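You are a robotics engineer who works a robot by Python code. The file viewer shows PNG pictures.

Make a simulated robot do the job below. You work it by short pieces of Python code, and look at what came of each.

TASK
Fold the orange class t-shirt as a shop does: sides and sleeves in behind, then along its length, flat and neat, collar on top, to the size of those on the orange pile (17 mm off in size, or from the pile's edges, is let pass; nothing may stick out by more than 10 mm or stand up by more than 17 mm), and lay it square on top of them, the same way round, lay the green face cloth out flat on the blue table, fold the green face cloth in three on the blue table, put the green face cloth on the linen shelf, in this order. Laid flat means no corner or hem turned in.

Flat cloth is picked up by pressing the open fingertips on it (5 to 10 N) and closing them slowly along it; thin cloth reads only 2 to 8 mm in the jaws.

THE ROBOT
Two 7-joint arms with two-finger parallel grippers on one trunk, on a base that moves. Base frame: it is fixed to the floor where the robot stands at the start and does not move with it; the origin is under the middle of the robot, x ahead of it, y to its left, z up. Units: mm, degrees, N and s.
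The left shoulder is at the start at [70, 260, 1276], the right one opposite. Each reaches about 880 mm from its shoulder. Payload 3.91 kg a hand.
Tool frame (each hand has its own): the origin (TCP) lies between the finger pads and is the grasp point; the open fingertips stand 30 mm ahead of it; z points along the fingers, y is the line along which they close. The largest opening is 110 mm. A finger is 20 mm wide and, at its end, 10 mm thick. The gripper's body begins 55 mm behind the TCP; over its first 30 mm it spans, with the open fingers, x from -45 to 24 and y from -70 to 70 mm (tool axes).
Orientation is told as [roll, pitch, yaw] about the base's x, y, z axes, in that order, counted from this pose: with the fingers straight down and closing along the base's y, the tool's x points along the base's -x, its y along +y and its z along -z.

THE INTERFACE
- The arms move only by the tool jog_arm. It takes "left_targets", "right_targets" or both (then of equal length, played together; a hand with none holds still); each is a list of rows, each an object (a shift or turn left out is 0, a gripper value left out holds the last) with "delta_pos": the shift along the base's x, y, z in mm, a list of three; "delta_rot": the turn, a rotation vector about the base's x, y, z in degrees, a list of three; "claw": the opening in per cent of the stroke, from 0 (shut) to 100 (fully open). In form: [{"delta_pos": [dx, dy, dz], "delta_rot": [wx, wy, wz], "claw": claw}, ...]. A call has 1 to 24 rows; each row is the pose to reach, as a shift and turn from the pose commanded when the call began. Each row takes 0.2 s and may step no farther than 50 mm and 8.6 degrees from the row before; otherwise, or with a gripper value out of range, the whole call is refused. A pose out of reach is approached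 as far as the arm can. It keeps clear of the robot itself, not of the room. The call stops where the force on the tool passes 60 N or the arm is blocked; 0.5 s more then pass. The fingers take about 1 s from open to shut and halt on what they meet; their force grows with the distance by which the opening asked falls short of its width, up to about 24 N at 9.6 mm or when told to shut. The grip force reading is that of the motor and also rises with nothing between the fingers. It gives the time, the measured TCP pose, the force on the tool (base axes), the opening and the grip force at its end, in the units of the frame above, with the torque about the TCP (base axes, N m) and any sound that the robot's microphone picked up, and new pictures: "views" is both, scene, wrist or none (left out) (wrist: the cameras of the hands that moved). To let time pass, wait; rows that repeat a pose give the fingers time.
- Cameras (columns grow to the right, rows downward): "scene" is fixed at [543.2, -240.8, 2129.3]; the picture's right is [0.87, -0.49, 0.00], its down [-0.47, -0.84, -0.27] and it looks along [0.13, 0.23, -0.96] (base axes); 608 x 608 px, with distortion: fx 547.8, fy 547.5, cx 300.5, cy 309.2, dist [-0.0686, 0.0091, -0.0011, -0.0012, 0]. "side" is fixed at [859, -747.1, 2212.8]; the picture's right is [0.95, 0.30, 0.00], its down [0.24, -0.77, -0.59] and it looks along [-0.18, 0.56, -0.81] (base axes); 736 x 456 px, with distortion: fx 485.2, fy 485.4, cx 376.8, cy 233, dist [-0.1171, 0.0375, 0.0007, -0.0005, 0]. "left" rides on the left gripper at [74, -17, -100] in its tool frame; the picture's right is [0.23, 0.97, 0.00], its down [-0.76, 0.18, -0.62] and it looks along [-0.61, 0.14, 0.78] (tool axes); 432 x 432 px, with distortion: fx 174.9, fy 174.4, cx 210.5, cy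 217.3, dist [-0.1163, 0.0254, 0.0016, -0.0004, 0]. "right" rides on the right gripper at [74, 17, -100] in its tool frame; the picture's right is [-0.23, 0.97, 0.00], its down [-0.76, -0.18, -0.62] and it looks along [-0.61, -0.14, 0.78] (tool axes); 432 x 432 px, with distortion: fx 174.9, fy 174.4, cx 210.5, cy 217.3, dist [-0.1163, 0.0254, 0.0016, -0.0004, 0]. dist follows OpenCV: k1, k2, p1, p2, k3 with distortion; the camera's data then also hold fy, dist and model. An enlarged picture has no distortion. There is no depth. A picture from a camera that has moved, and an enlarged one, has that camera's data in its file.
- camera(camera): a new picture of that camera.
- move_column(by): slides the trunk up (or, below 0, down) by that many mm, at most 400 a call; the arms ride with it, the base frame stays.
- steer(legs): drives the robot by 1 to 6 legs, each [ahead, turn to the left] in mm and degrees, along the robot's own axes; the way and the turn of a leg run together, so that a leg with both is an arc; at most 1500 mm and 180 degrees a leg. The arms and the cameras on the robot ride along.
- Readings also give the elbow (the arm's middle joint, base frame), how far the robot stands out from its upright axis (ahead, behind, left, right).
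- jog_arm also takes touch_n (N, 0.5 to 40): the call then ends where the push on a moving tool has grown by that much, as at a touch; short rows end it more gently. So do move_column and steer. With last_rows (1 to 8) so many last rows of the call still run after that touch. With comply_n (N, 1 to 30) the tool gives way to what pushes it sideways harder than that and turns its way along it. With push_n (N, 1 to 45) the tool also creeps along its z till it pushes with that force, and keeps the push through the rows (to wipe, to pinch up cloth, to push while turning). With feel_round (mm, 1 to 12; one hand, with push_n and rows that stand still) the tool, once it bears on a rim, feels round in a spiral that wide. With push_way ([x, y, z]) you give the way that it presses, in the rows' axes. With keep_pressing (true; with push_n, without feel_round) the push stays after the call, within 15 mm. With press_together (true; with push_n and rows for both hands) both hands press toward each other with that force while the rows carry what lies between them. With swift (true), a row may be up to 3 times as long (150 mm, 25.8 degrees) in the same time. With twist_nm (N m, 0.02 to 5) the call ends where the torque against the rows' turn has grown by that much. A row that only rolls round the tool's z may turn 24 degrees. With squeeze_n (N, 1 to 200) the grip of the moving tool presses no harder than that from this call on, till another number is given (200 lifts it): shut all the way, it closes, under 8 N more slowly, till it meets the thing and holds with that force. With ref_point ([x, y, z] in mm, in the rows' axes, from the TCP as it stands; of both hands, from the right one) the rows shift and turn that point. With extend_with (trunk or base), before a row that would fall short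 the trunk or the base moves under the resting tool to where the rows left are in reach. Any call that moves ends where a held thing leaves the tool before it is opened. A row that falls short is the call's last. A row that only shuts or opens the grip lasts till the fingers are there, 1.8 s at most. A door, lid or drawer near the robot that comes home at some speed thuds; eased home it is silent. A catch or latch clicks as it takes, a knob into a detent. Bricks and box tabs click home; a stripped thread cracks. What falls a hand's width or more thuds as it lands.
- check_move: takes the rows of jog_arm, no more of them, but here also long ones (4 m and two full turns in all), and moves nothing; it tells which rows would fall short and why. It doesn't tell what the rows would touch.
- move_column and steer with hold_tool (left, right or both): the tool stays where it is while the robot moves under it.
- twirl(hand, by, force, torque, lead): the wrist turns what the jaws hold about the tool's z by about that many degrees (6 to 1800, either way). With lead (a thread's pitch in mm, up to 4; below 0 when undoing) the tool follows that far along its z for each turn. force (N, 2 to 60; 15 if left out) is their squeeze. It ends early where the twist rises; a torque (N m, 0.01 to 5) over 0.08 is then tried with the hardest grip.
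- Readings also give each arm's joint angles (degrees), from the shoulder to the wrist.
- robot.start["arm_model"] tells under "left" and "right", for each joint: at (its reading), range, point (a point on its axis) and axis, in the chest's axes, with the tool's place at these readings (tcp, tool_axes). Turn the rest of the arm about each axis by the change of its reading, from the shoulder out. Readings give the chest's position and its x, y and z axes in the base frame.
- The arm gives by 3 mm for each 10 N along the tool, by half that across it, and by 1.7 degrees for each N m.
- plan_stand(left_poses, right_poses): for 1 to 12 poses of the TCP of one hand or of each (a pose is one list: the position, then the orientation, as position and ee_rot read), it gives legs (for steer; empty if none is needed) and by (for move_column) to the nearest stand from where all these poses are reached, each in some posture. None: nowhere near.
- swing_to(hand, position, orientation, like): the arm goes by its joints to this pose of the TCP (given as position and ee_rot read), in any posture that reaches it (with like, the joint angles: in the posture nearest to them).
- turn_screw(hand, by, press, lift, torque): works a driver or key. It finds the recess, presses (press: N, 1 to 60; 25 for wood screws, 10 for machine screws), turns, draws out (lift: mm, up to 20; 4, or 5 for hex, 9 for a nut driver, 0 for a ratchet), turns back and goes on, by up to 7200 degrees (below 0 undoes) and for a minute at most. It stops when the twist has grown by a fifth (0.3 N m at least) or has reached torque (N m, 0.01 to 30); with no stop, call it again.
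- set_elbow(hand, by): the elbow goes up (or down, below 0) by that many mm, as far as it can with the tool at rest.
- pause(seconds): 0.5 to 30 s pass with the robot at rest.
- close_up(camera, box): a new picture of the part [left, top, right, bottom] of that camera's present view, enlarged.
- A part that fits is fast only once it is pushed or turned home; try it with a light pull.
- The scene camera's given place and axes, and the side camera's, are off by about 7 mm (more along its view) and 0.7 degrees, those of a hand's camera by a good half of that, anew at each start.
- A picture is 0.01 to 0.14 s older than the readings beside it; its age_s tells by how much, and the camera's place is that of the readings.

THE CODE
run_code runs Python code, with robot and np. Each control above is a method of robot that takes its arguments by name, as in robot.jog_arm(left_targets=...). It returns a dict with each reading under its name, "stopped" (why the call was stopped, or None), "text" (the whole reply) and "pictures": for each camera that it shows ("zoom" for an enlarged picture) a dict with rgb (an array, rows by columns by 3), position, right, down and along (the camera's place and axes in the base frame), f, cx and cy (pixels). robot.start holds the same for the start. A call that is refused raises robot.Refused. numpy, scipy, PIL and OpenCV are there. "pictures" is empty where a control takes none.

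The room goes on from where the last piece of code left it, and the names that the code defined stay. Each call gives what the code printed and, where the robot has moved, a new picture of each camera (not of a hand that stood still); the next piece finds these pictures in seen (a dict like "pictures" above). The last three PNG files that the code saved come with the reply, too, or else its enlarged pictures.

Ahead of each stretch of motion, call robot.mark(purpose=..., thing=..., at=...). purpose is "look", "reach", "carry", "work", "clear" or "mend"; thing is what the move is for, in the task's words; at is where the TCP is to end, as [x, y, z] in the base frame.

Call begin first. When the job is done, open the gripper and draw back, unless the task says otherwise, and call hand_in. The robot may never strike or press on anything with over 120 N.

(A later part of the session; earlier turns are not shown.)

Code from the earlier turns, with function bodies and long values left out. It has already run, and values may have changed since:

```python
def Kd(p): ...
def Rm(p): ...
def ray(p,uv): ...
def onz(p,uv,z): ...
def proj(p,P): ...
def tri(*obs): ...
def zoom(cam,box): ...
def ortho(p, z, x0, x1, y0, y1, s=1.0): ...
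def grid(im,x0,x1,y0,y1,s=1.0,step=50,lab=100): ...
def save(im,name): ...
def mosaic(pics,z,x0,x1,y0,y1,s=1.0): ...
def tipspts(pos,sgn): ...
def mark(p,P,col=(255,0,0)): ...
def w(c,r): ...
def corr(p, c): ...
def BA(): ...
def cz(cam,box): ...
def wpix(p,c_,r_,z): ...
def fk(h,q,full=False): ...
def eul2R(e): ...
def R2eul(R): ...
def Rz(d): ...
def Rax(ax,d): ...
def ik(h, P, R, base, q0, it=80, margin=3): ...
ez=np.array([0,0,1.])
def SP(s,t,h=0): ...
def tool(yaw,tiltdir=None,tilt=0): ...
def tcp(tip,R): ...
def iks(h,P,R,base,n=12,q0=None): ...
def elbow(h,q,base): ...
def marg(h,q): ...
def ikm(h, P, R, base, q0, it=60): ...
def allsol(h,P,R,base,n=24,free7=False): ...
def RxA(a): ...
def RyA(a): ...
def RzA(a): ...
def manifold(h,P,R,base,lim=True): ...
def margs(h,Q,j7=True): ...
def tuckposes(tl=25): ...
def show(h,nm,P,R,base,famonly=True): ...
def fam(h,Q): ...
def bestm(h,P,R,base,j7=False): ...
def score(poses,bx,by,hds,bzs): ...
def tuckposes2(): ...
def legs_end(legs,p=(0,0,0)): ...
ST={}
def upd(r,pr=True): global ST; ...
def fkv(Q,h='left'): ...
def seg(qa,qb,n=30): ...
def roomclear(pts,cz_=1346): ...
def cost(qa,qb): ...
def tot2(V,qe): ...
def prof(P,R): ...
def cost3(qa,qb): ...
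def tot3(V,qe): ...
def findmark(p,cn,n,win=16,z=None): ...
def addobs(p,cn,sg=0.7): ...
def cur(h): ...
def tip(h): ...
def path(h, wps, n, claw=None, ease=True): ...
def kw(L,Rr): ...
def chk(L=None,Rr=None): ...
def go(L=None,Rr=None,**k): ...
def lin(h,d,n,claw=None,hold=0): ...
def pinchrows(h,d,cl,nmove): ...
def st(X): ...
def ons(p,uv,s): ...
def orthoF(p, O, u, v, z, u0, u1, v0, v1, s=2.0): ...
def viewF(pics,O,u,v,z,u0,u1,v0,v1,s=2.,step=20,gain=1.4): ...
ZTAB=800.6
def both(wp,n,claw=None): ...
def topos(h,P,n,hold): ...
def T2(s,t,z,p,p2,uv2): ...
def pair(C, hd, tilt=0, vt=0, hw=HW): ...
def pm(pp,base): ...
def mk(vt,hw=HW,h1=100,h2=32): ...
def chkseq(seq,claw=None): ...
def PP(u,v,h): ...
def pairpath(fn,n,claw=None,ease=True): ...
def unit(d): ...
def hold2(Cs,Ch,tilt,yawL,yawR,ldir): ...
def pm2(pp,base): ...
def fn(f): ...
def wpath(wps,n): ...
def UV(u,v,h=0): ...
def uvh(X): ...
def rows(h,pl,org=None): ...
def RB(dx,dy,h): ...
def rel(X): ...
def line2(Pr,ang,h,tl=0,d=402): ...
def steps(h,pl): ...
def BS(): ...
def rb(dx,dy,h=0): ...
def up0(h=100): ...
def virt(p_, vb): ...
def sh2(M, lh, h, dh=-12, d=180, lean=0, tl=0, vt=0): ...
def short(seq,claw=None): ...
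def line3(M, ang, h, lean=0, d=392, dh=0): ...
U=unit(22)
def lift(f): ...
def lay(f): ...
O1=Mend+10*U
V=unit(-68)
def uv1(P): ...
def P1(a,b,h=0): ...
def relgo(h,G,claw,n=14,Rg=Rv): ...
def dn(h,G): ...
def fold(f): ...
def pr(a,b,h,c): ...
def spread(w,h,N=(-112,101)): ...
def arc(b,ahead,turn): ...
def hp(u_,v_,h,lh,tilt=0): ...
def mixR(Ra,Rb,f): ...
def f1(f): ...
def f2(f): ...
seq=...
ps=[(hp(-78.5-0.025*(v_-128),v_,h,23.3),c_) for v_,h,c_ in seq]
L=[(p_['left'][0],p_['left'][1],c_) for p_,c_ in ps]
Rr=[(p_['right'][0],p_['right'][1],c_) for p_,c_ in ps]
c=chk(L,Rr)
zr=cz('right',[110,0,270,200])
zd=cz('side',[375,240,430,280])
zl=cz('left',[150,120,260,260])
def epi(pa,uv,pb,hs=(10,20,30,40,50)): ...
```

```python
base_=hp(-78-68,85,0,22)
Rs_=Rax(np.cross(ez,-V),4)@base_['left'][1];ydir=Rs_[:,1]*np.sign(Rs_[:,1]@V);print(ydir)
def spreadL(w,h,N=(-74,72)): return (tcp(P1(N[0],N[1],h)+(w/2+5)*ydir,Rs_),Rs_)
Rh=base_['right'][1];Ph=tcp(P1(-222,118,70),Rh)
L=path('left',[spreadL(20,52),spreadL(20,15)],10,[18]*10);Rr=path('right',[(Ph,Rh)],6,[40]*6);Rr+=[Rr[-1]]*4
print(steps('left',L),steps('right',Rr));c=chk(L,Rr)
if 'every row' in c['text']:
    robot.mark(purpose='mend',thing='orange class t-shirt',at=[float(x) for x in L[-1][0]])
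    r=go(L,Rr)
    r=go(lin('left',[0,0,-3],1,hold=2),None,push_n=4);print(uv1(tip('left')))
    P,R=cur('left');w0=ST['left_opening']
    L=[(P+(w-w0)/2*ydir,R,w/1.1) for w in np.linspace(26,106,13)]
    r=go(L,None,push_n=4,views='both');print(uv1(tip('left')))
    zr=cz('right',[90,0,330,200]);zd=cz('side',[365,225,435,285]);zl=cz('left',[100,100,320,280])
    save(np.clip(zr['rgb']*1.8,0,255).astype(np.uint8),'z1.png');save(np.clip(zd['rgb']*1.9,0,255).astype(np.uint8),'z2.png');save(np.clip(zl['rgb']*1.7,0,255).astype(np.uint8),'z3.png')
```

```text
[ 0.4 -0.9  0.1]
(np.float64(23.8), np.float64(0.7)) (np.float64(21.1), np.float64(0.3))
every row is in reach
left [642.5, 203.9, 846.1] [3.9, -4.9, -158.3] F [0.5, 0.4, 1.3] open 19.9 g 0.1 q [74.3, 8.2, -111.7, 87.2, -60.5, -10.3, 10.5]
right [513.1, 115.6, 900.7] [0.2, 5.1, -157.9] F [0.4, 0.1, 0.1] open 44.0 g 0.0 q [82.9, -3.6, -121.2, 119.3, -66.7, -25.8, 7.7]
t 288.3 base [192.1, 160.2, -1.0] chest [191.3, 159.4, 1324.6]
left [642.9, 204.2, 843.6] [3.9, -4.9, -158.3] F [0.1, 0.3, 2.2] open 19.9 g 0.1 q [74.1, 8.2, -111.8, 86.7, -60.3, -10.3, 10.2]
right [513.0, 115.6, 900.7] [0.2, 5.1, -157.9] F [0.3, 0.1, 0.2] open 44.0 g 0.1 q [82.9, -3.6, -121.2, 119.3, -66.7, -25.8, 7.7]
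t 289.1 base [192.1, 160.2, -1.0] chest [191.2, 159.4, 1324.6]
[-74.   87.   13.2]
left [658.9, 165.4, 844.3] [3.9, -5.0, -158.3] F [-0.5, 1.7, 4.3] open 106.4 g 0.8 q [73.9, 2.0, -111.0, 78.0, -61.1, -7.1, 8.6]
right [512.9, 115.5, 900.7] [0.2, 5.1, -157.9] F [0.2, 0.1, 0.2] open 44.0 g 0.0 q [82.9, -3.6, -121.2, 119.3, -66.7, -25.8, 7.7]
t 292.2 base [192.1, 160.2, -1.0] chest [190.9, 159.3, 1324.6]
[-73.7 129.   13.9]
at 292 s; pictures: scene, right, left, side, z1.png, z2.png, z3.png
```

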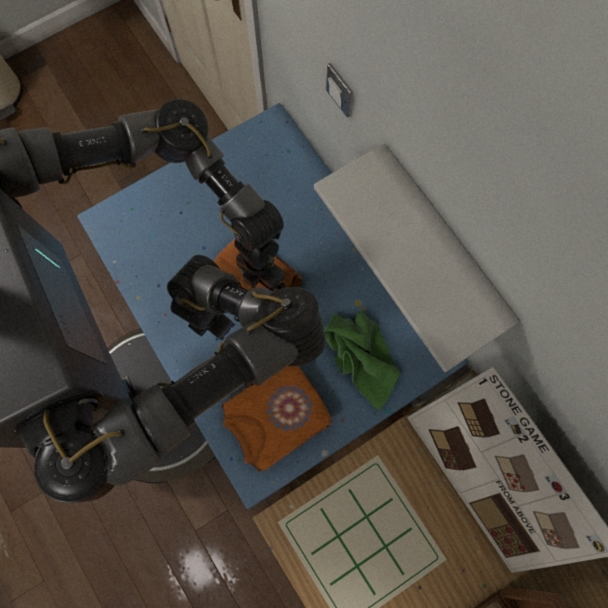

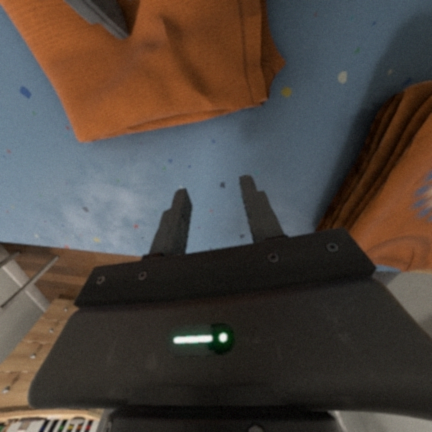

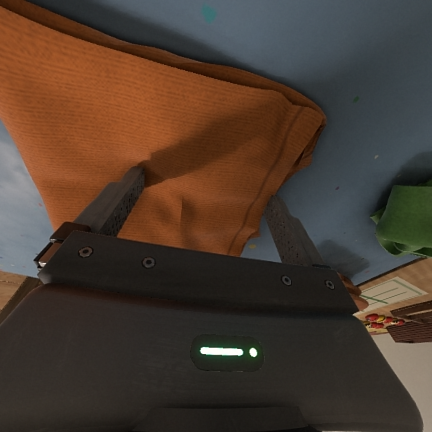

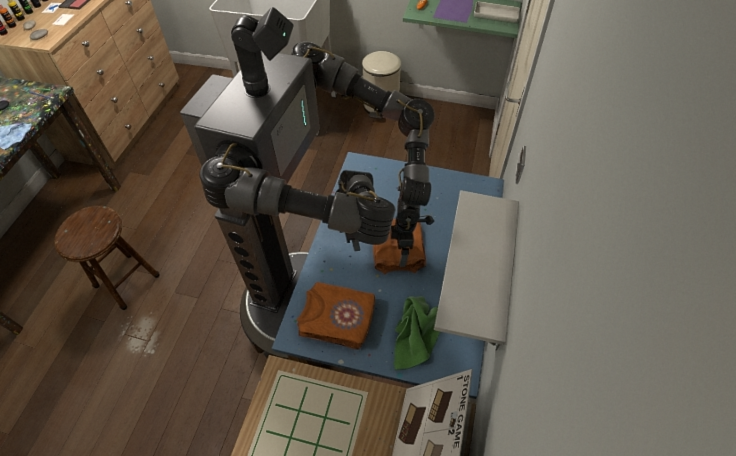

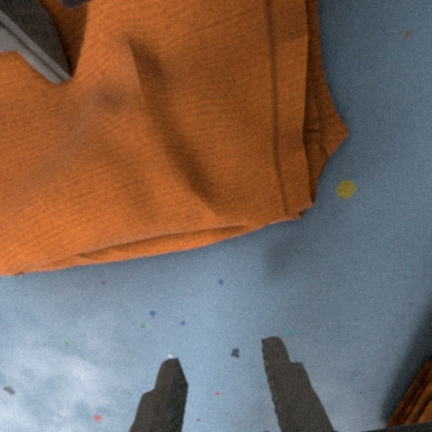

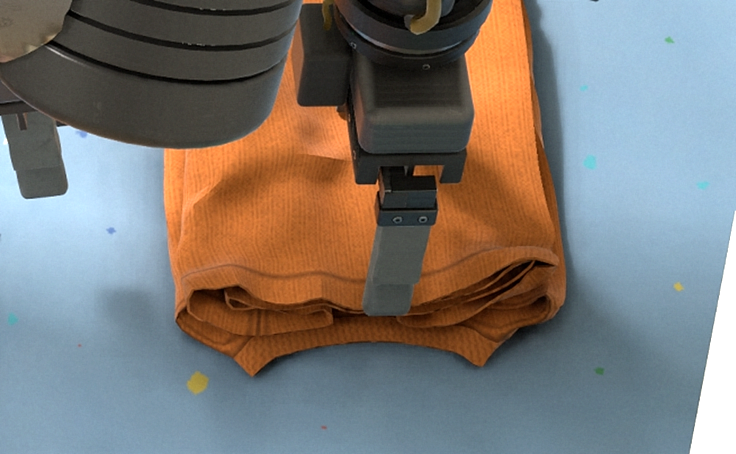

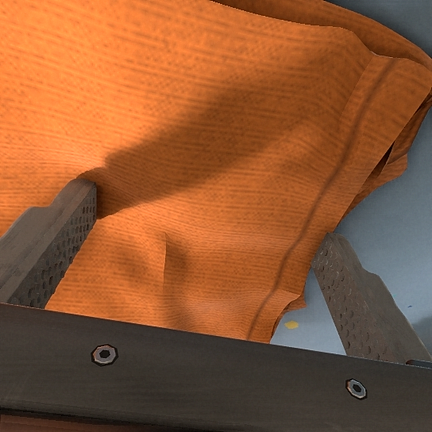

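```python
T=hp(-77.5,152,50,21.5)
P,R=cur('left')
L=path('left',[(P+28*ez,R),T['left']],9,[96,92,82,70,58,48,44,44,44]);Rr=path('right',[T['right']],7,[44]*7);Rr=[(cur('right')[0],cur('right')[1],44)]*2+Rr
print(steps('left',L),steps('right',Rr));c=chk(L,Rr)
if 'every row' in c['text']:
    robot.mark(purpose='reach',thing='orange class t-shirt',at=[float(x) for x in Rr[-1][0]])
    r=go(L,Rr,views='both')
    zl=cz('left',[20,80,300,280]);zr=cz('right',[0,0,300,240])
    save(np.clip(np.hstack([zl['rgb'],zr['rgb']])*1.5,0,255).astype(np.uint8),'z1.png')
    zd=cz('side',[355,195,445,285]);save(np.clip(zd['rgb']*1.5,0,255).astype(np.uint8),'z2.png')
    zs=cz('scene',[170,210,310,350])
    save(np.vstack([np.hstack([viewF([p_],O1,U,V,ZTAB+18,-190,40,-40,240,s=1.9,step=20) for p_ in pp]) for pp in((zs,zd),(zl,zr))]),'o2.png')
```

```text
(np.float64(17.7), np.float64(0.7)) (np.float64(16.0), np.float64(0.1))
every row is in reach
left [727.9, 164.6, 880.3] [0.4, -4.9, -158.4] F [0.5, -0.2, 0.4] open 48.7 g 0.0 q [78.7, -4.3, -112.1, 59.7, -65.8, 5.5, -1.1]
right [596.4, 114.3, 880.5] [0.2, 5.0, -158.4] F [0.6, 0.1, -0.5] open 49.0 g 0.1 q [83.0, 1.1, -121.5, 103.6, -59.7, -18.8, -12.0]
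t 294.5 base [192.1, 160.2, -1.0] chest [191.3, 159.3, 1325.5]
at 295 s; pictures: scene, right, left, side, z1.png, z2.png, o2.png
```

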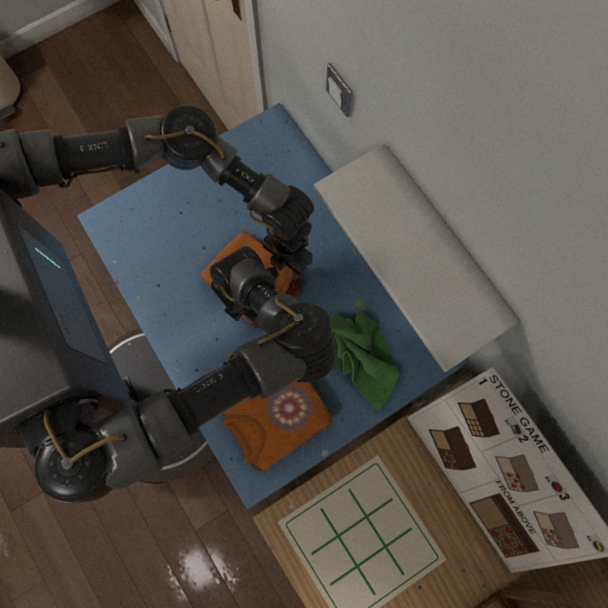

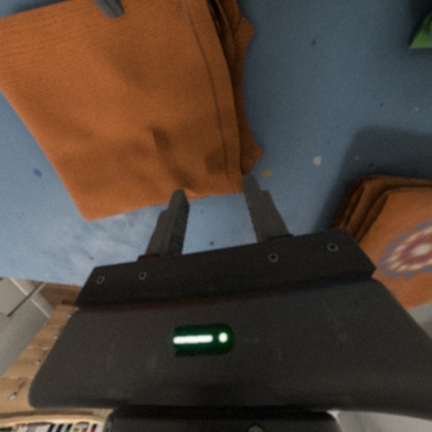

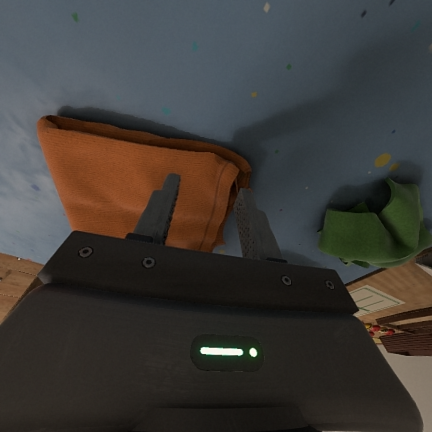

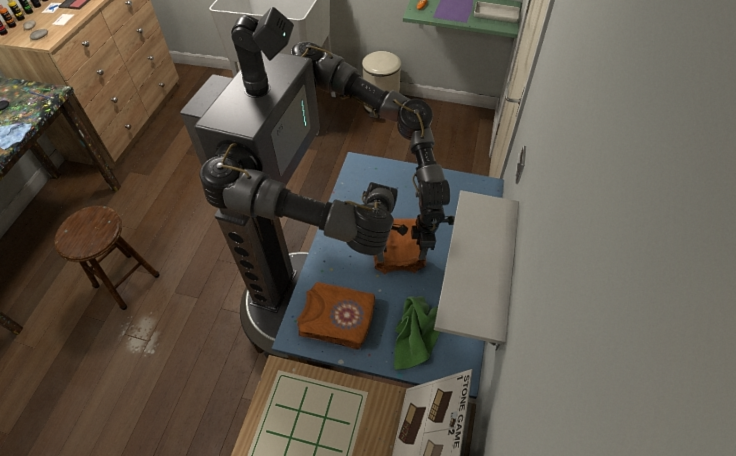

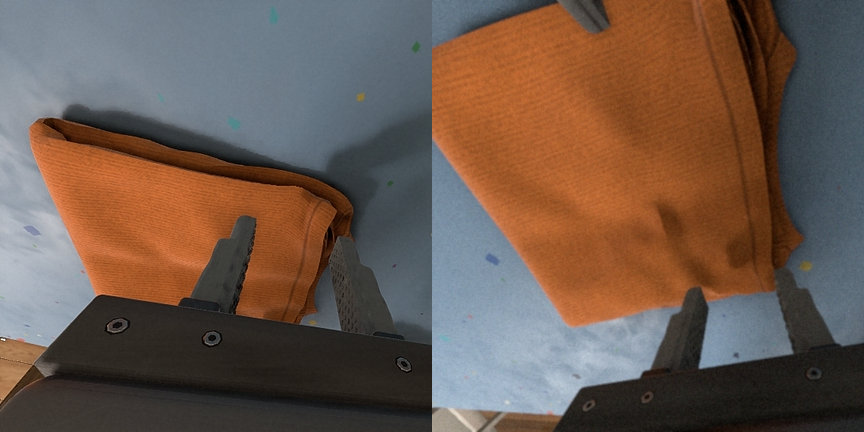

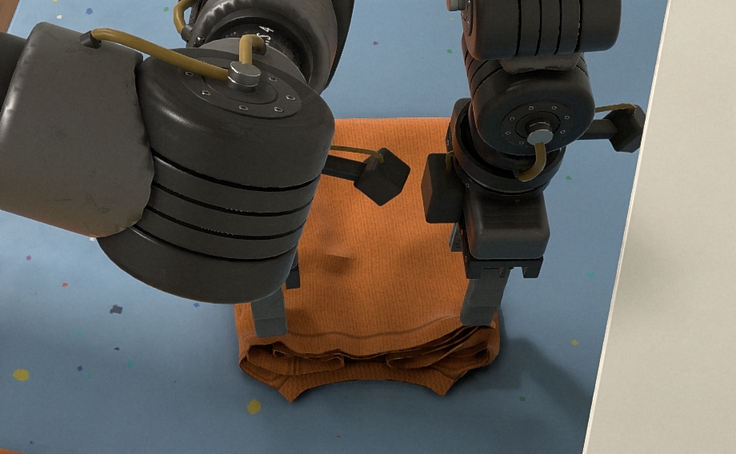

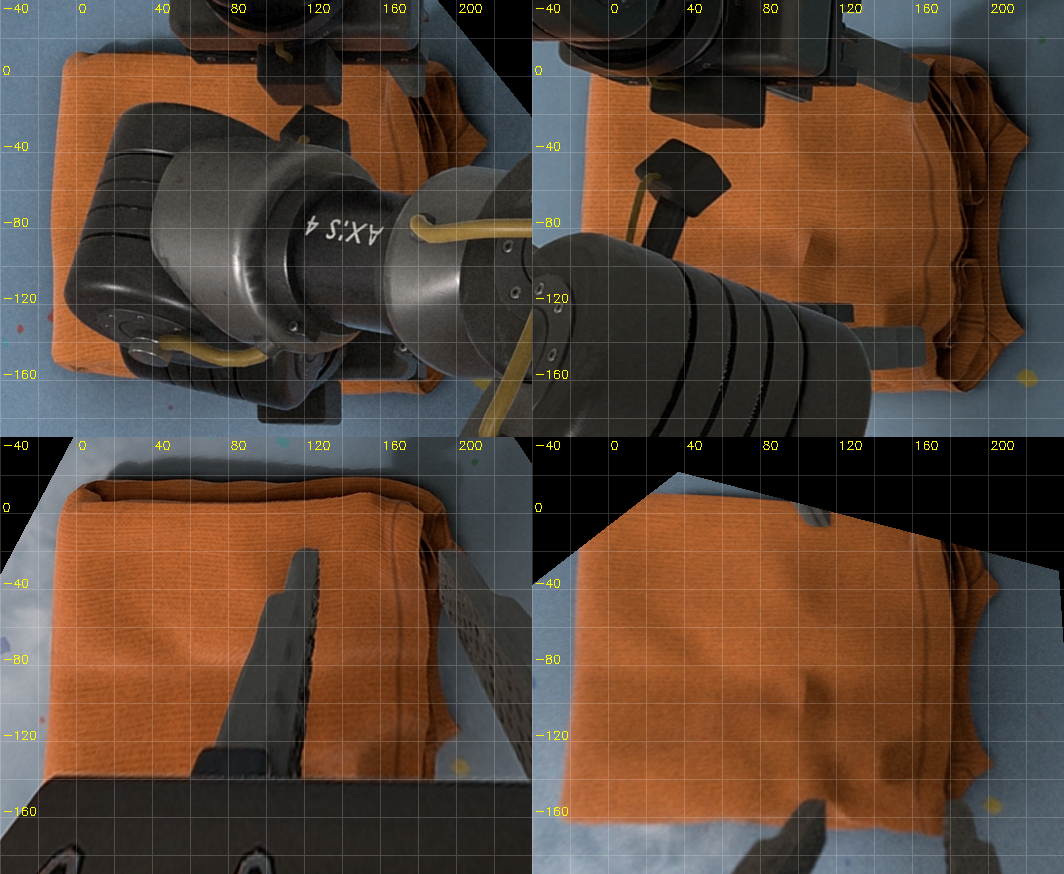

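```python
F0={h:np.array(ST[h+'_force']) for h in('left','right')};T0={h:np.array(ST[h+'_wrist_torque']) for h in('left','right')}
def bal(h):
    F=np.array(ST[h+'_force'])-F0[h];Tq=np.array(ST[h+'_wrist_torque'])-T0[h];R=cur(h)[1]
    Tq=Tq-np.cross(0.03*R[:,2],F)   # about the fingertip middle
    return round(float(F[2]),1),round(float(np.cross(V,ez)@Tq/F[2]*1000),1)   # force, centre of pressure along +V (mm)
T=hp(-77.5,147,13,21.5)
Rt=Rax(np.cross(ez,V),2.5)@T['right'][1];T['right']=(tcp(T['right'][0]+30*T['right'][1][:,2],Rt),Rt)
L=path('left',[T['left']],5,[42]*5);Rr=path('right',[T['right']],5,[42]*5)
robot.mark(purpose='reach',thing='orange class t-shirt',at=[float(x) for x in T['right'][0]])
r=go(L,Rr)
r=go(lin('left',[0,0,-3.5],1,hold=3),lin('right',[0,0,-3.5],1,hold=3),push_n=10,views='wrist')
print(uv1(tip('left')),uv1(tip('right')),bal('left'),bal('right'))
zl=cz('left',[140,110,290,260]);zr=cz('right',[140,110,290,260])
save(np.clip(np.hstack([zl['rgb'],zr['rgb']])*1.5,0,255).astype(np.uint8),'z1.png')
```

```text
left [726.5, 170.3, 843.5] [0.1, -5.3, -158.9] F [0.2, -0.3, 0.9] open 45.9 g 0.1 q [75.0, -5.8, -114.7, 53.7, -63.1, 6.3, -5.0]
right [594.9, 117.2, 843.5] [-2.6, 5.0, -158.6] F [0.5, -0.2, 1.1] open 45.9 g 0.0 q [78.2, 2.5, -122.8, 98.9, -54.3, -20.5, -18.6]
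t 295.9 base [192.1, 160.2, -1.0] chest [191.1, 159.3, 1325.5]
left [725.9, 169.9, 838.2] [0.2, -5.1, -158.9] F [1.0, 0.4, 9.3] open 45.9 g 0.1 q [74.3, -6.2, -115.1, 52.5, -62.6, 6.3, -5.6]
right [594.9, 117.2, 838.1] [-2.6, 5.1, -158.7] F [0.7, -0.7, 8.6] open 45.9 g 0.2 q [77.5, 2.4, -123.1, 97.9, -53.8, -20.7, -19.4]
t 297.2 base [192.1, 160.2, -1.0] chest [189.8, 159.2, 1325.6]
[-10.  147.9   7.7] [-145.8  146.3    7.6] (8.9, 3.3) (9.1, -4.3)
at 297 s; pictures: scene, right, left, side, z1.png
```

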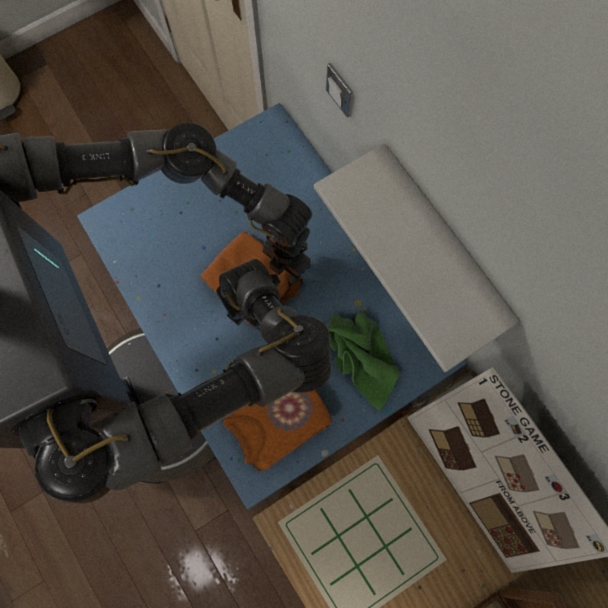

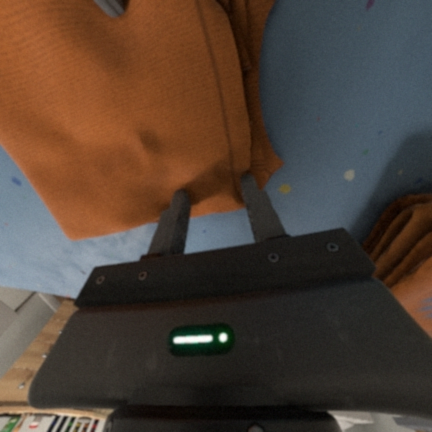

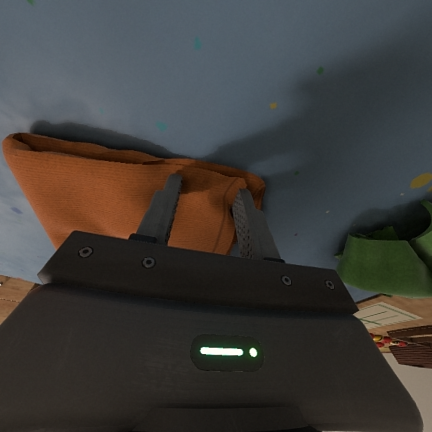

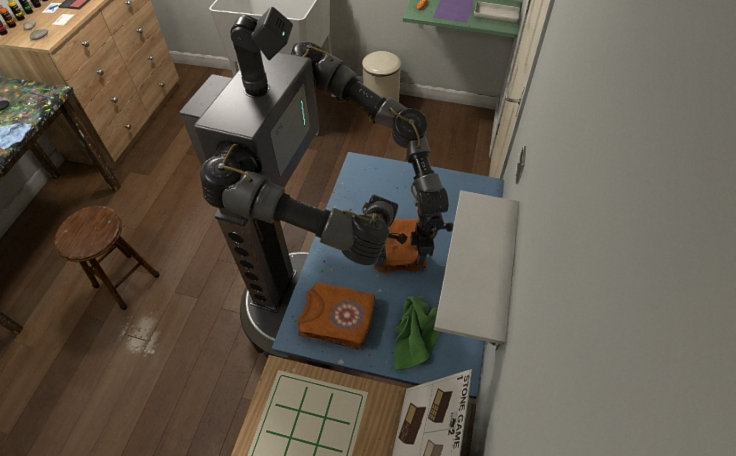

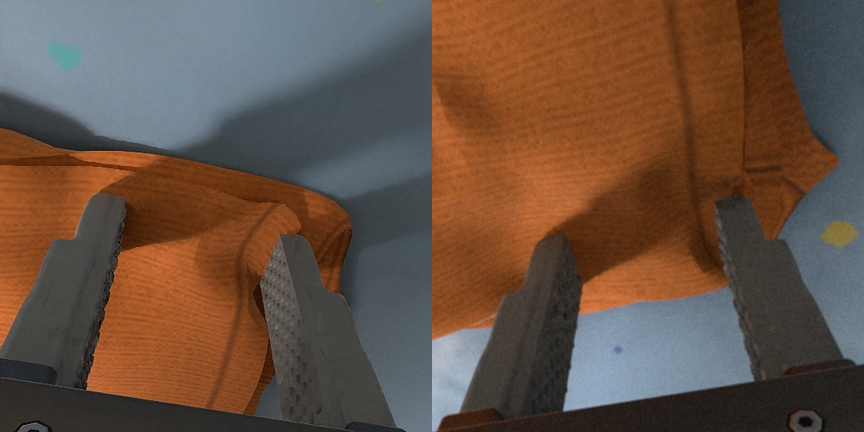

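```python
cl=[38,34,30,26,22,18,14,9,0,0]
r=go(pinchrows('left',-3*V,cl,8),pinchrows('right',-3*V,cl,8),push_n=9,views='both')
print(uv1(tip('left')),uv1(tip('right')),bal('left'),bal('right'))
zl=cz('left',[150,120,280,250]);zr=cz('right',[130,80,300,250])
save(np.clip(np.hstack([zl['rgb'],zr['rgb']])*1.6,0,255).astype(np.uint8),'z1.png')
zd=cz('side',[365,215,440,285]);save(np.clip(zd['rgb']*1.7,0,255).astype(np.uint8),'z2.png')
```

```text
left [725.5, 171.6, 838.1] [0.1, -5.1, -158.7] F [0.5, -1.4, 9.1] open 5.0 g 24.1 q [74.3, -5.8, -114.9, 53.0, -62.6, 6.0, -5.4]
right [594.6, 119.9, 838.3] [-2.8, 5.2, -158.8] F [1.4, -1.6, 8.9] open 7.0 g 14.8 q [77.4, 2.2, -122.8, 97.8, -53.8, -20.8, -19.2]
t 300.1 base [192.1, 160.2, -1.0] chest [189.8, 158.9, 1325.5]
[ -9.7 146.2   7.6] [-145.   143.6    7.9] (8.7, 5.1) (9.4, 2.0)
at 300 s; pictures: scene, right, left, side, z1.png, z2.png
```

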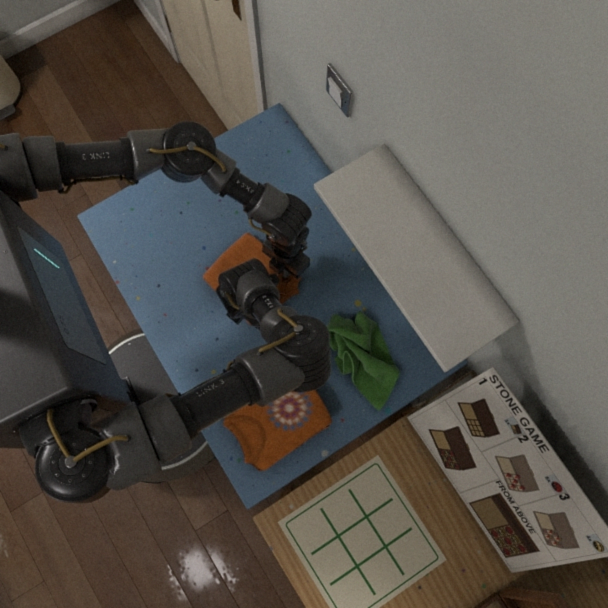

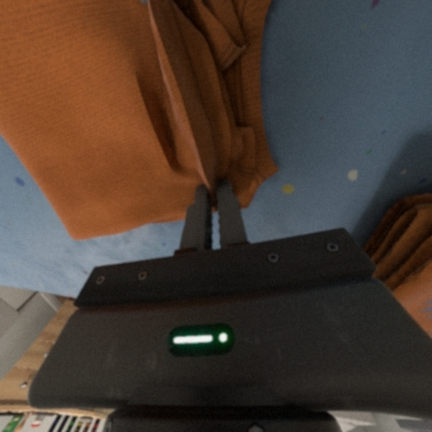

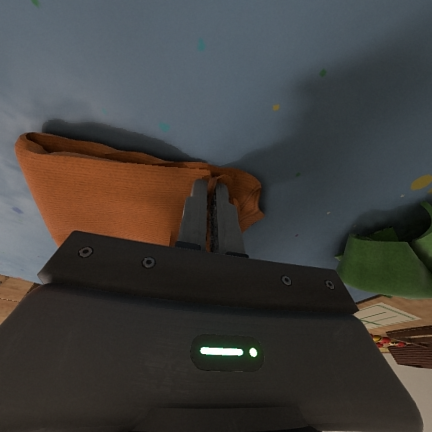

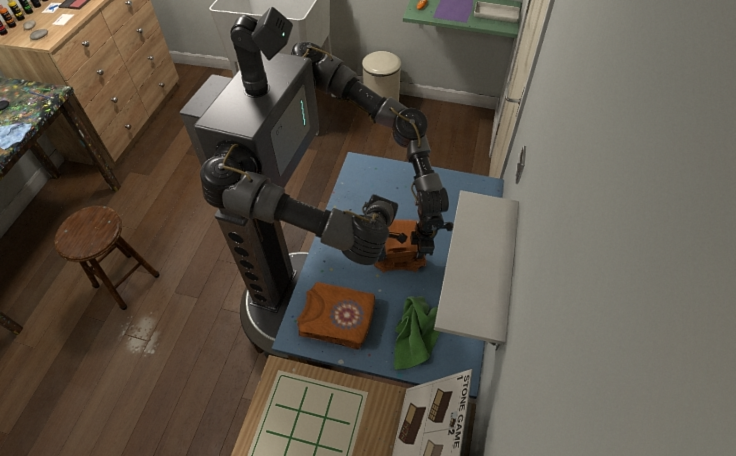

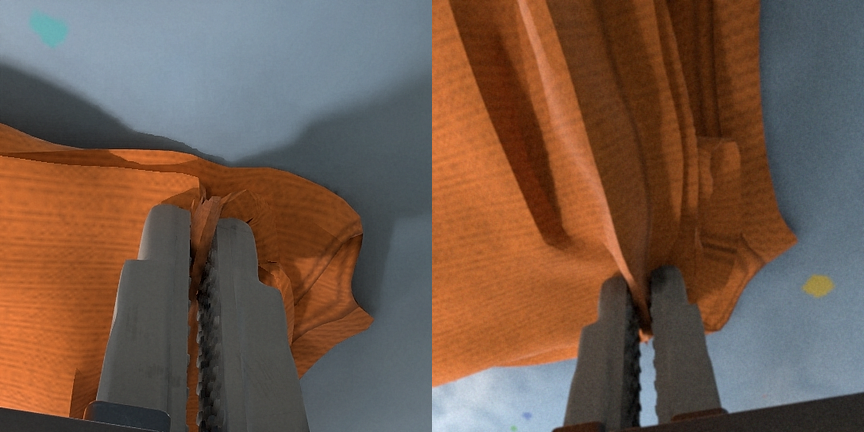

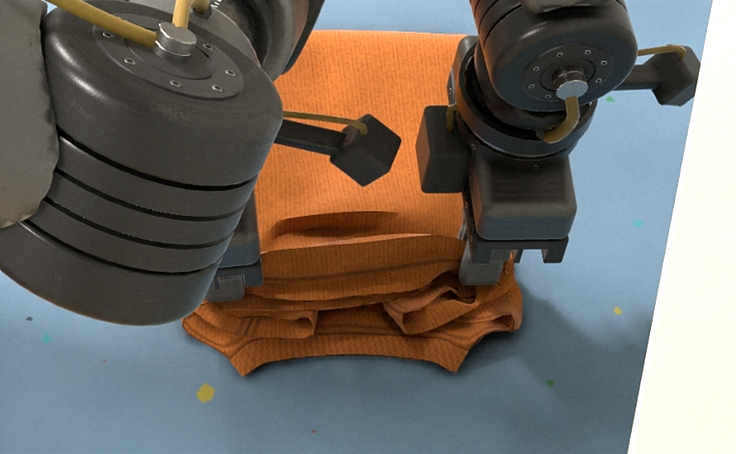

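```python
zd=cz('side',[355,195,445,285]);zs=cz('scene',[170,210,310,350]);zl=cz('left',[0,80,300,280]);zr=cz('right',[0,0,300,240])
save(np.vstack([np.hstack([viewF([p_],O1,U,V,ZTAB+z_,-190,40,-40,240,s=1.9,step=20) for p_ in pp]) for pp,z_ in(((zs,zd),12),((zl,zr),8))]),'o2.png')
zl=cz('left',[185,155,245,215]);zr=cz('right',[185,155,245,215])
save(np.clip(np.hstack([zl['rgb'],zr['rgb']])*1.8,0,255).astype(np.uint8),'z1.png')
```

```text
at 300 s; pictures: o2.png, z1.png
```

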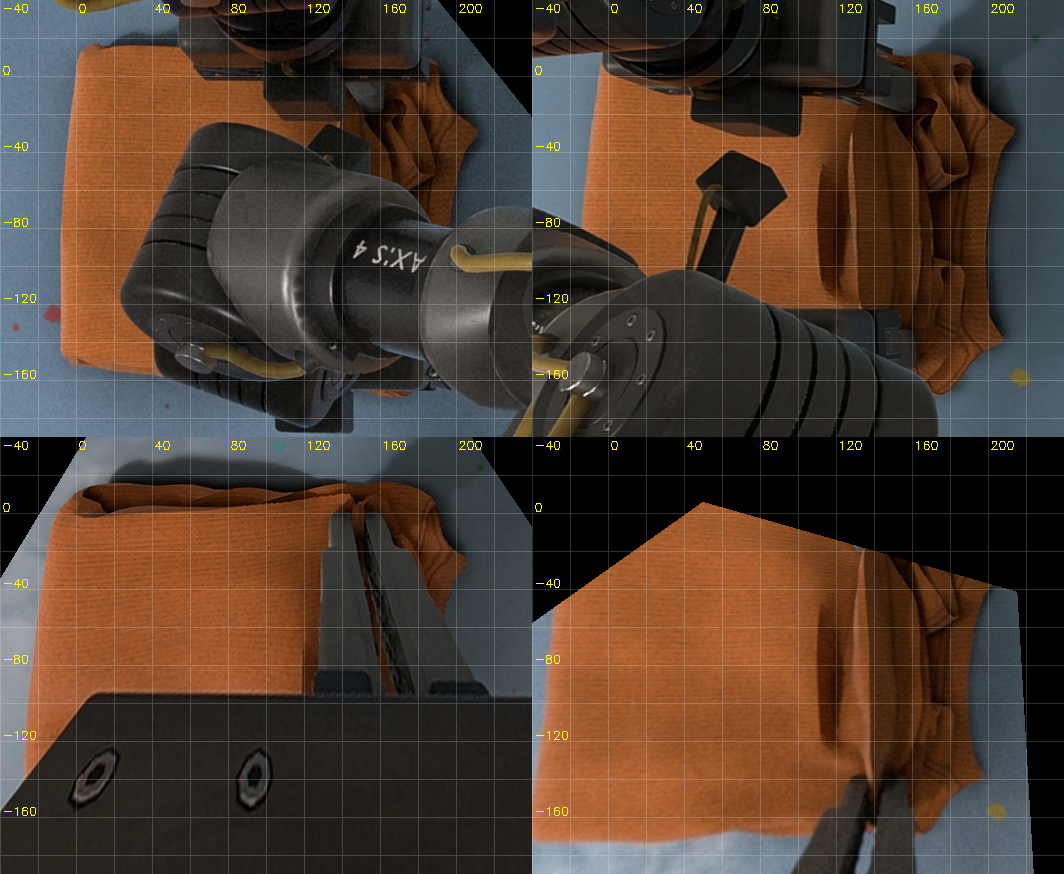

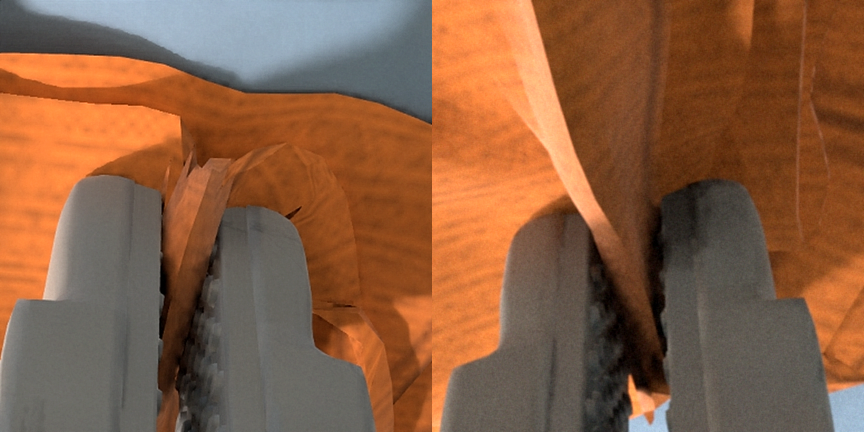

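```python
robot.mark(purpose='mend',thing='orange class t-shirt',at=[float(x) for x in cur('right')[0]])
cl=[14,21,28,35,42,42]
r=go(pinchrows('left',1*V,cl,5),pinchrows('right',1*V,cl,5),push_n=4)
def hp2(u_,v_,h,lh,tl):
    # pair with the +V finger lower by a lean of tl degrees
    return pair(P1(u_,v_,h),lh,tl,5,68)
T=hp2(-77.5,160,34,21.5,6)
print(T['left'][1][:,2]@V)
L=path('left',[(cur('left')[0]+18*ez,cur('left')[1]),T['left']],5,[45]*5);Rr=path('right',[(cur('right')[0]+18*ez,cur('right')[1]),T['right']],5,[45]*5)
r=go(L,Rr,views='both')
zd=cz('side',[355,195,445,285]);zs=cz('scene',[170,210,310,350]);zl=cz('left',[0,80,300,280]);zr=cz('right',[0,0,300,240])
save(np.vstack([np.hstack([viewF([p_],O1,U,V,ZTAB+z_,-190,40,-40,240,s=1.9,step=20) for p_ in pp]) for pp,z_ in(((zs,zd),12),((zl,zr),12))]),'o2.png')
zl=cz('left',[150,120,280,250]);zr=cz('right',[130,80,300,250])
save(np.clip(np.hstack([zl['rgb'],zr['rgb']])*1.6,0,255).astype(np.uint8),'z1.png')
zd=cz('side',[365,215,440,285]);save(np.clip(zd['rgb']*1.7,0,255).astype(np.uint8),'z2.png')
```

```text
left [725.9, 172.2, 838.5] [0.1, -5.1, -158.6] F [0.8, -0.5, 3.4] open 45.6 g 0.0 q [74.4, -5.6, -114.7, 53.5, -62.7, 5.7, -5.1]
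right [594.7, 119.1, 838.8] [-2.8, 5.1, -158.9] F [0.4, -0.4, 3.3] open 46.2 g 0.2 q [77.4, 2.4, -122.8, 98.1, -54.0, -20.9, -18.9]
t 302.0 base [192.1, 160.2, -1.0] chest [190.9, 159.1, 1325.5]
-0.10488730361187253
left [731.7, 155.4, 862.3] [-6.0, -5.1, -158.1] F [-0.2, -0.4, 0.3] open 49.8 g 0.0 q [76.1, -14.9, -118.8, 40.4, -69.9, 13.8, -7.8]
right [601.0, 104.0, 862.9] [-5.9, 4.6, -159.0] F [1.0, -0.1, -0.1] open 49.0 g 0.0 q [80.0, 7.5, -120.9, 102.5, -52.8, -18.7, -21.1]
t 303.7 base [192.1, 160.2, -1.0] chest [191.5, 159.6, 1325.5]
at 304 s; pictures: scene, right, left, side, o2.png, z1.png, z2.png
```

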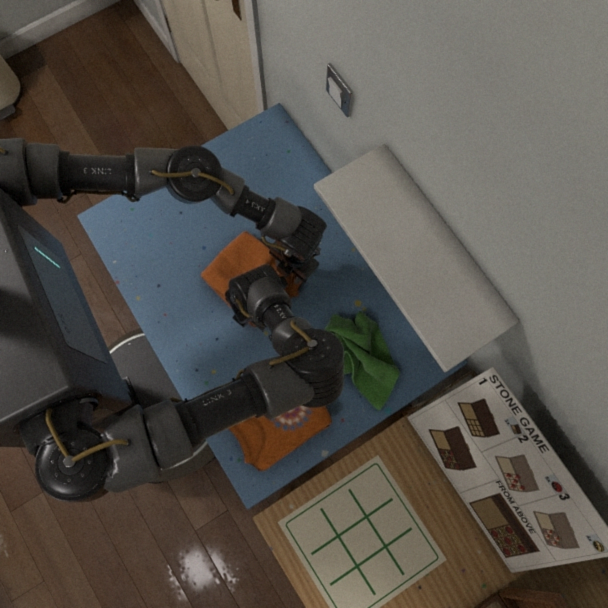

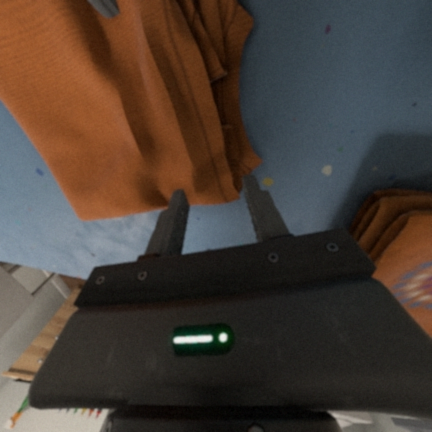

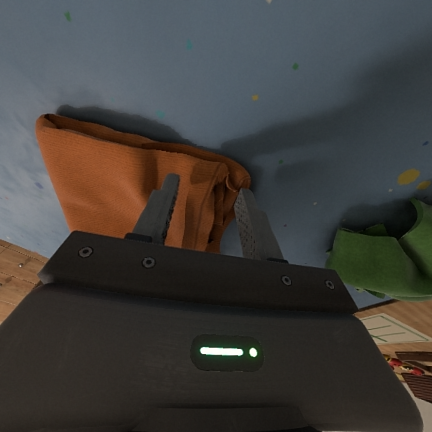

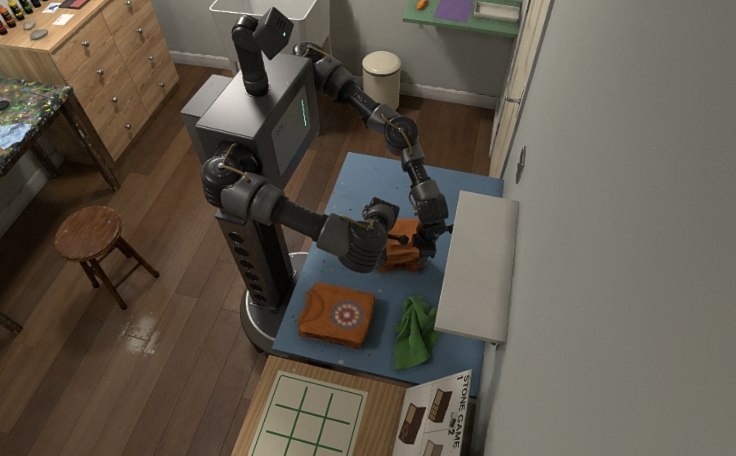

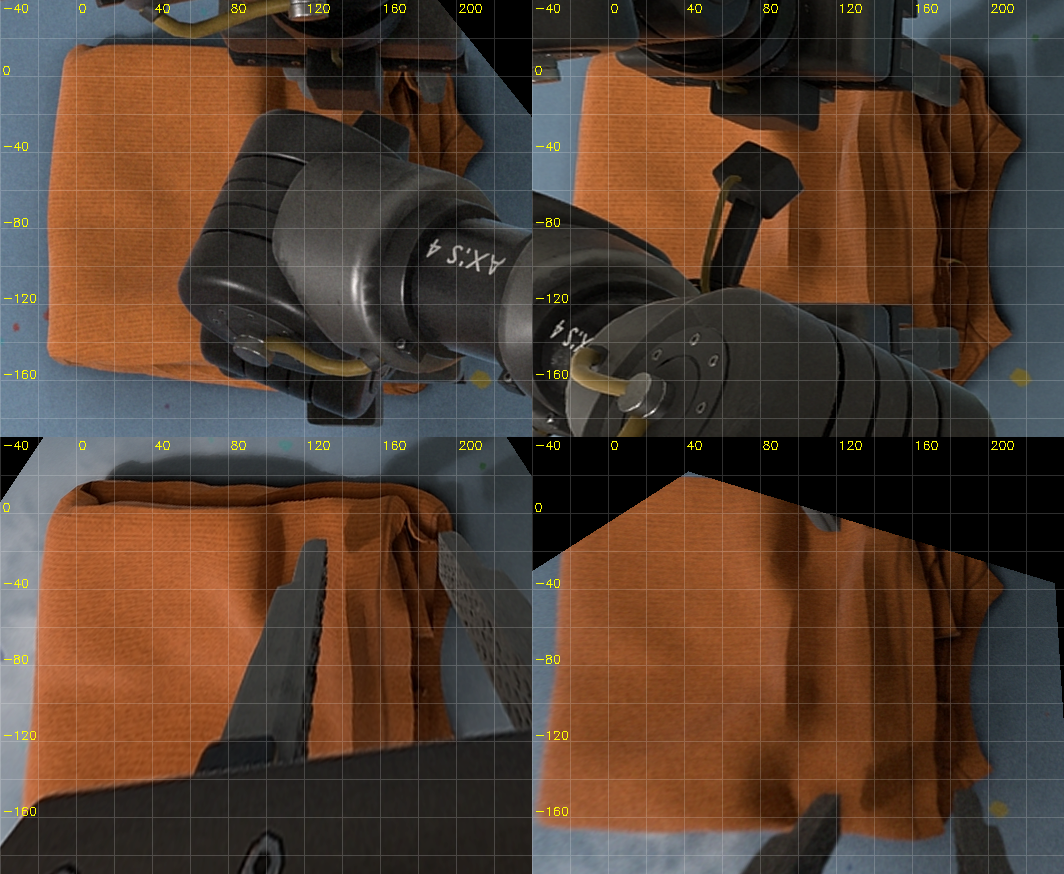

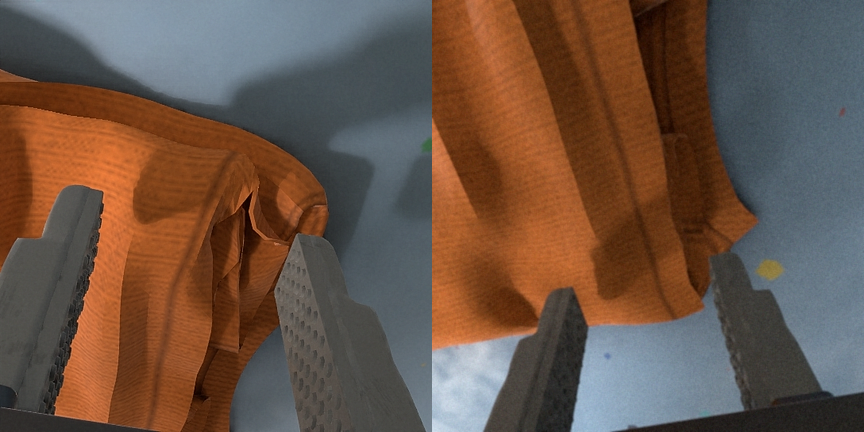

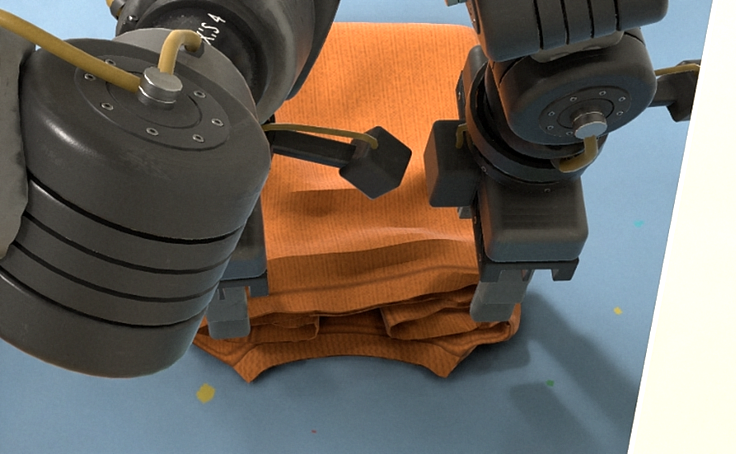

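```python
am=robot.start['arm_model']['left'];print({k:am[k] for k in am if k not in('joints',)} if isinstance(am,dict) else am)
def pinchpose(w,vin,hin=8.0,hout=2.2,tmax=14,lh=23,u_=-77.5):
    # inner finger's face at vin (height hin); outer finger on height hout
    tl=min(tmax,np.degrees(np.arcsin((hin-hout)/(w+4))))
    s,c_=np.sin(np.radians(tl)),np.cos(np.radians(tl))
    return hp2(u_,vin+w/2*c_,hin-w/2*s,lh,tl),tl
seq=[pinchpose(w,137)[0] for w in (48,40,32,24,16,10)];print([round(pinchpose(w,137)[1],1) for w in (48,40,32,24,16,10)])
print(short(seq))
for p_ in (seq[0],seq[-1]):
    P,R=p_['left'];print([(P-d*R[:,2]).round(0) for d in(200,260,320)])
```

```text
{'at': [150.43, 2.26, 145.44, 65.56, 83.7, 75.3, -128.39], 'range': [[-66.0, 170.0], [-23.0, 147.0], [-147.0, 147.0], [2.0, 144.0], [-84.0, 84.0], [-115.0, 115.0], [-172.0, 172.0]], 'point': [[69.8, 187.7, 0.1], [69.8, 260.1, 0.1], [125.7, 264.5, 98.8], [278.2, 292.6, 315.8], [479.4, 410.0, 339.3], [525.8, 351.1, 319.7], [525.9, 351.0, 264.7]], 'axis': [[0.0, -1.0, -0.0001], [-0.8698, 0.0, 0.4933], [-0.4929, -0.0394, -0.8692], [-0.5095, 0.8229, 0.2516], [-0.1569, 0.1987, -0.9674], [0.785, 0.6195, -0.0001], [-0.0003, 0.0006, 1.0]], 'slides': [False, False, False, False, False, False, False], 'tcp': [525.9, 351.0, 129.7], 'tool_axes': [[-1.0, 0.002, -0.0003], [0.002, 1.0, -0.0006], [0.0003, -0.0006, -1.0]]}
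[np.float64(6.4), np.float64(7.6), np.float64(9.3), np.float64(12.0), 14, 14]
every row is in reach
[array([ 757.,  142., 1034.]), array([ 764.,  138., 1093.]), array([ 772.,  134., 1152.])]
[array([ 761.,  133., 1030.]), array([ 772.,  121., 1088.]), array([ 782.,  110., 1146.])]
at 304 s; pictures: scene, side
```

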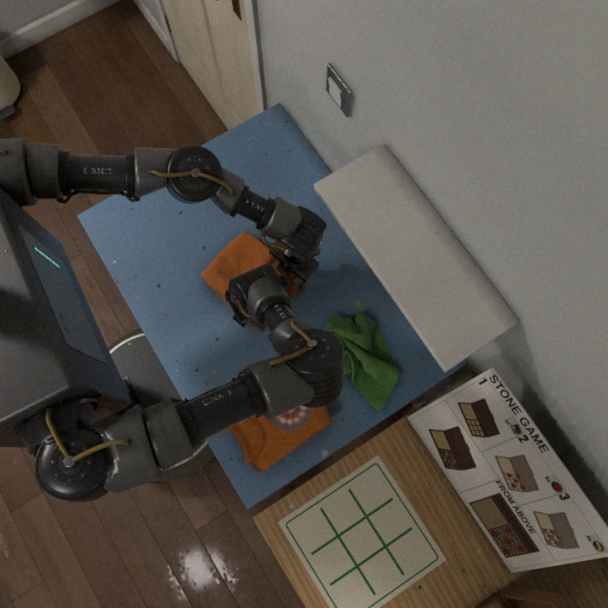

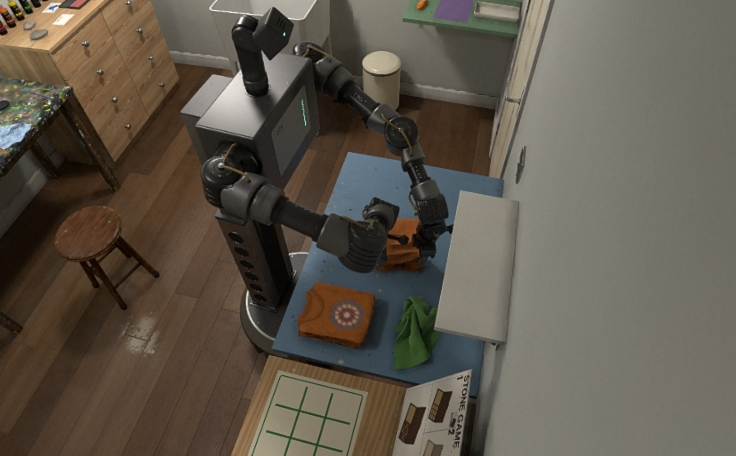

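```python
F0={h:np.array(ST[h+'_force']) for h in('left','right')};T0={h:np.array(ST[h+'_wrist_torque']) for h in('left','right')}
T,tl=pinchpose(49,136,lh=24)
T={k:(P+5*ez,R) for k,(P,R) in T.items()}
L=path('left',[T['left']],4,[45]*4);Rr=path('right',[T['right']],4,[45]*4)
robot.mark(purpose='mend',thing='orange class t-shirt',at=[float(x) for x in T['right'][0]])
r=go(L,Rr)
r=go(lin('left',[0,0,-4],1,hold=3),lin('right',[0,0,-4],1,hold=3),push_n=9,views='wrist')
print(uv1(tip('left')),uv1(tip('right')),bal('left'),bal('right'))
zl=cz('left',[160,130,290,260]);zr=cz('right',[160,120,290,250])
save(np.clip(np.hstack([zl['rgb'],zr['rgb']])*1.6,0,255).astype(np.uint8),'z1.png')
zd=cz('side',[365,215,440,285]);save(np.clip(zd['rgb']*1.7,0,255).astype(np.uint8),'z2.png')
```

```text
left [731.1, 157.8, 840.8] [-6.4, -4.8, -155.7] F [-0.1, -0.2, 0.5] open 49.8 g 0.1 q [73.2, -16.7, -121.2, 34.6, -68.5, 15.0, -8.0]
right [602.4, 100.2, 840.4] [-6.5, 5.2, -156.6] F [0.5, 0.2, 0.7] open 49.3 g 0.2 q [77.5, 8.2, -122.2, 99.6, -49.5, -19.5, -27.4]
t 304.8 base [192.1, 160.2, -1.0] chest [191.4, 159.2, 1325.5]
left [731.2, 157.6, 836.5] [-6.2, -4.8, -155.6] F [-0.5, 0.9, 10.7] open 49.3 g 0.0 q [72.3, -17.7, -122.6, 31.8, -67.9, 16.5, -9.1]
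right [601.7, 100.6, 835.0] [-6.5, 5.5, -156.6] F [1.5, -0.8, 10.1] open 49.3 g 0.1 q [76.8, 8.1, -122.4, 98.7, -49.0, -19.8, -28.2]
t 305.8 base [192.1, 160.2, -1.0] chest [189.4, 159.2, 1325.7]
[ -9.6 158.1   6.2] [-145.6  162.1    4.7] (10.4, 24.6) (10.2, 1.6)
at 306 s; pictures: scene, right, left, side, z1.png, z2.png
```

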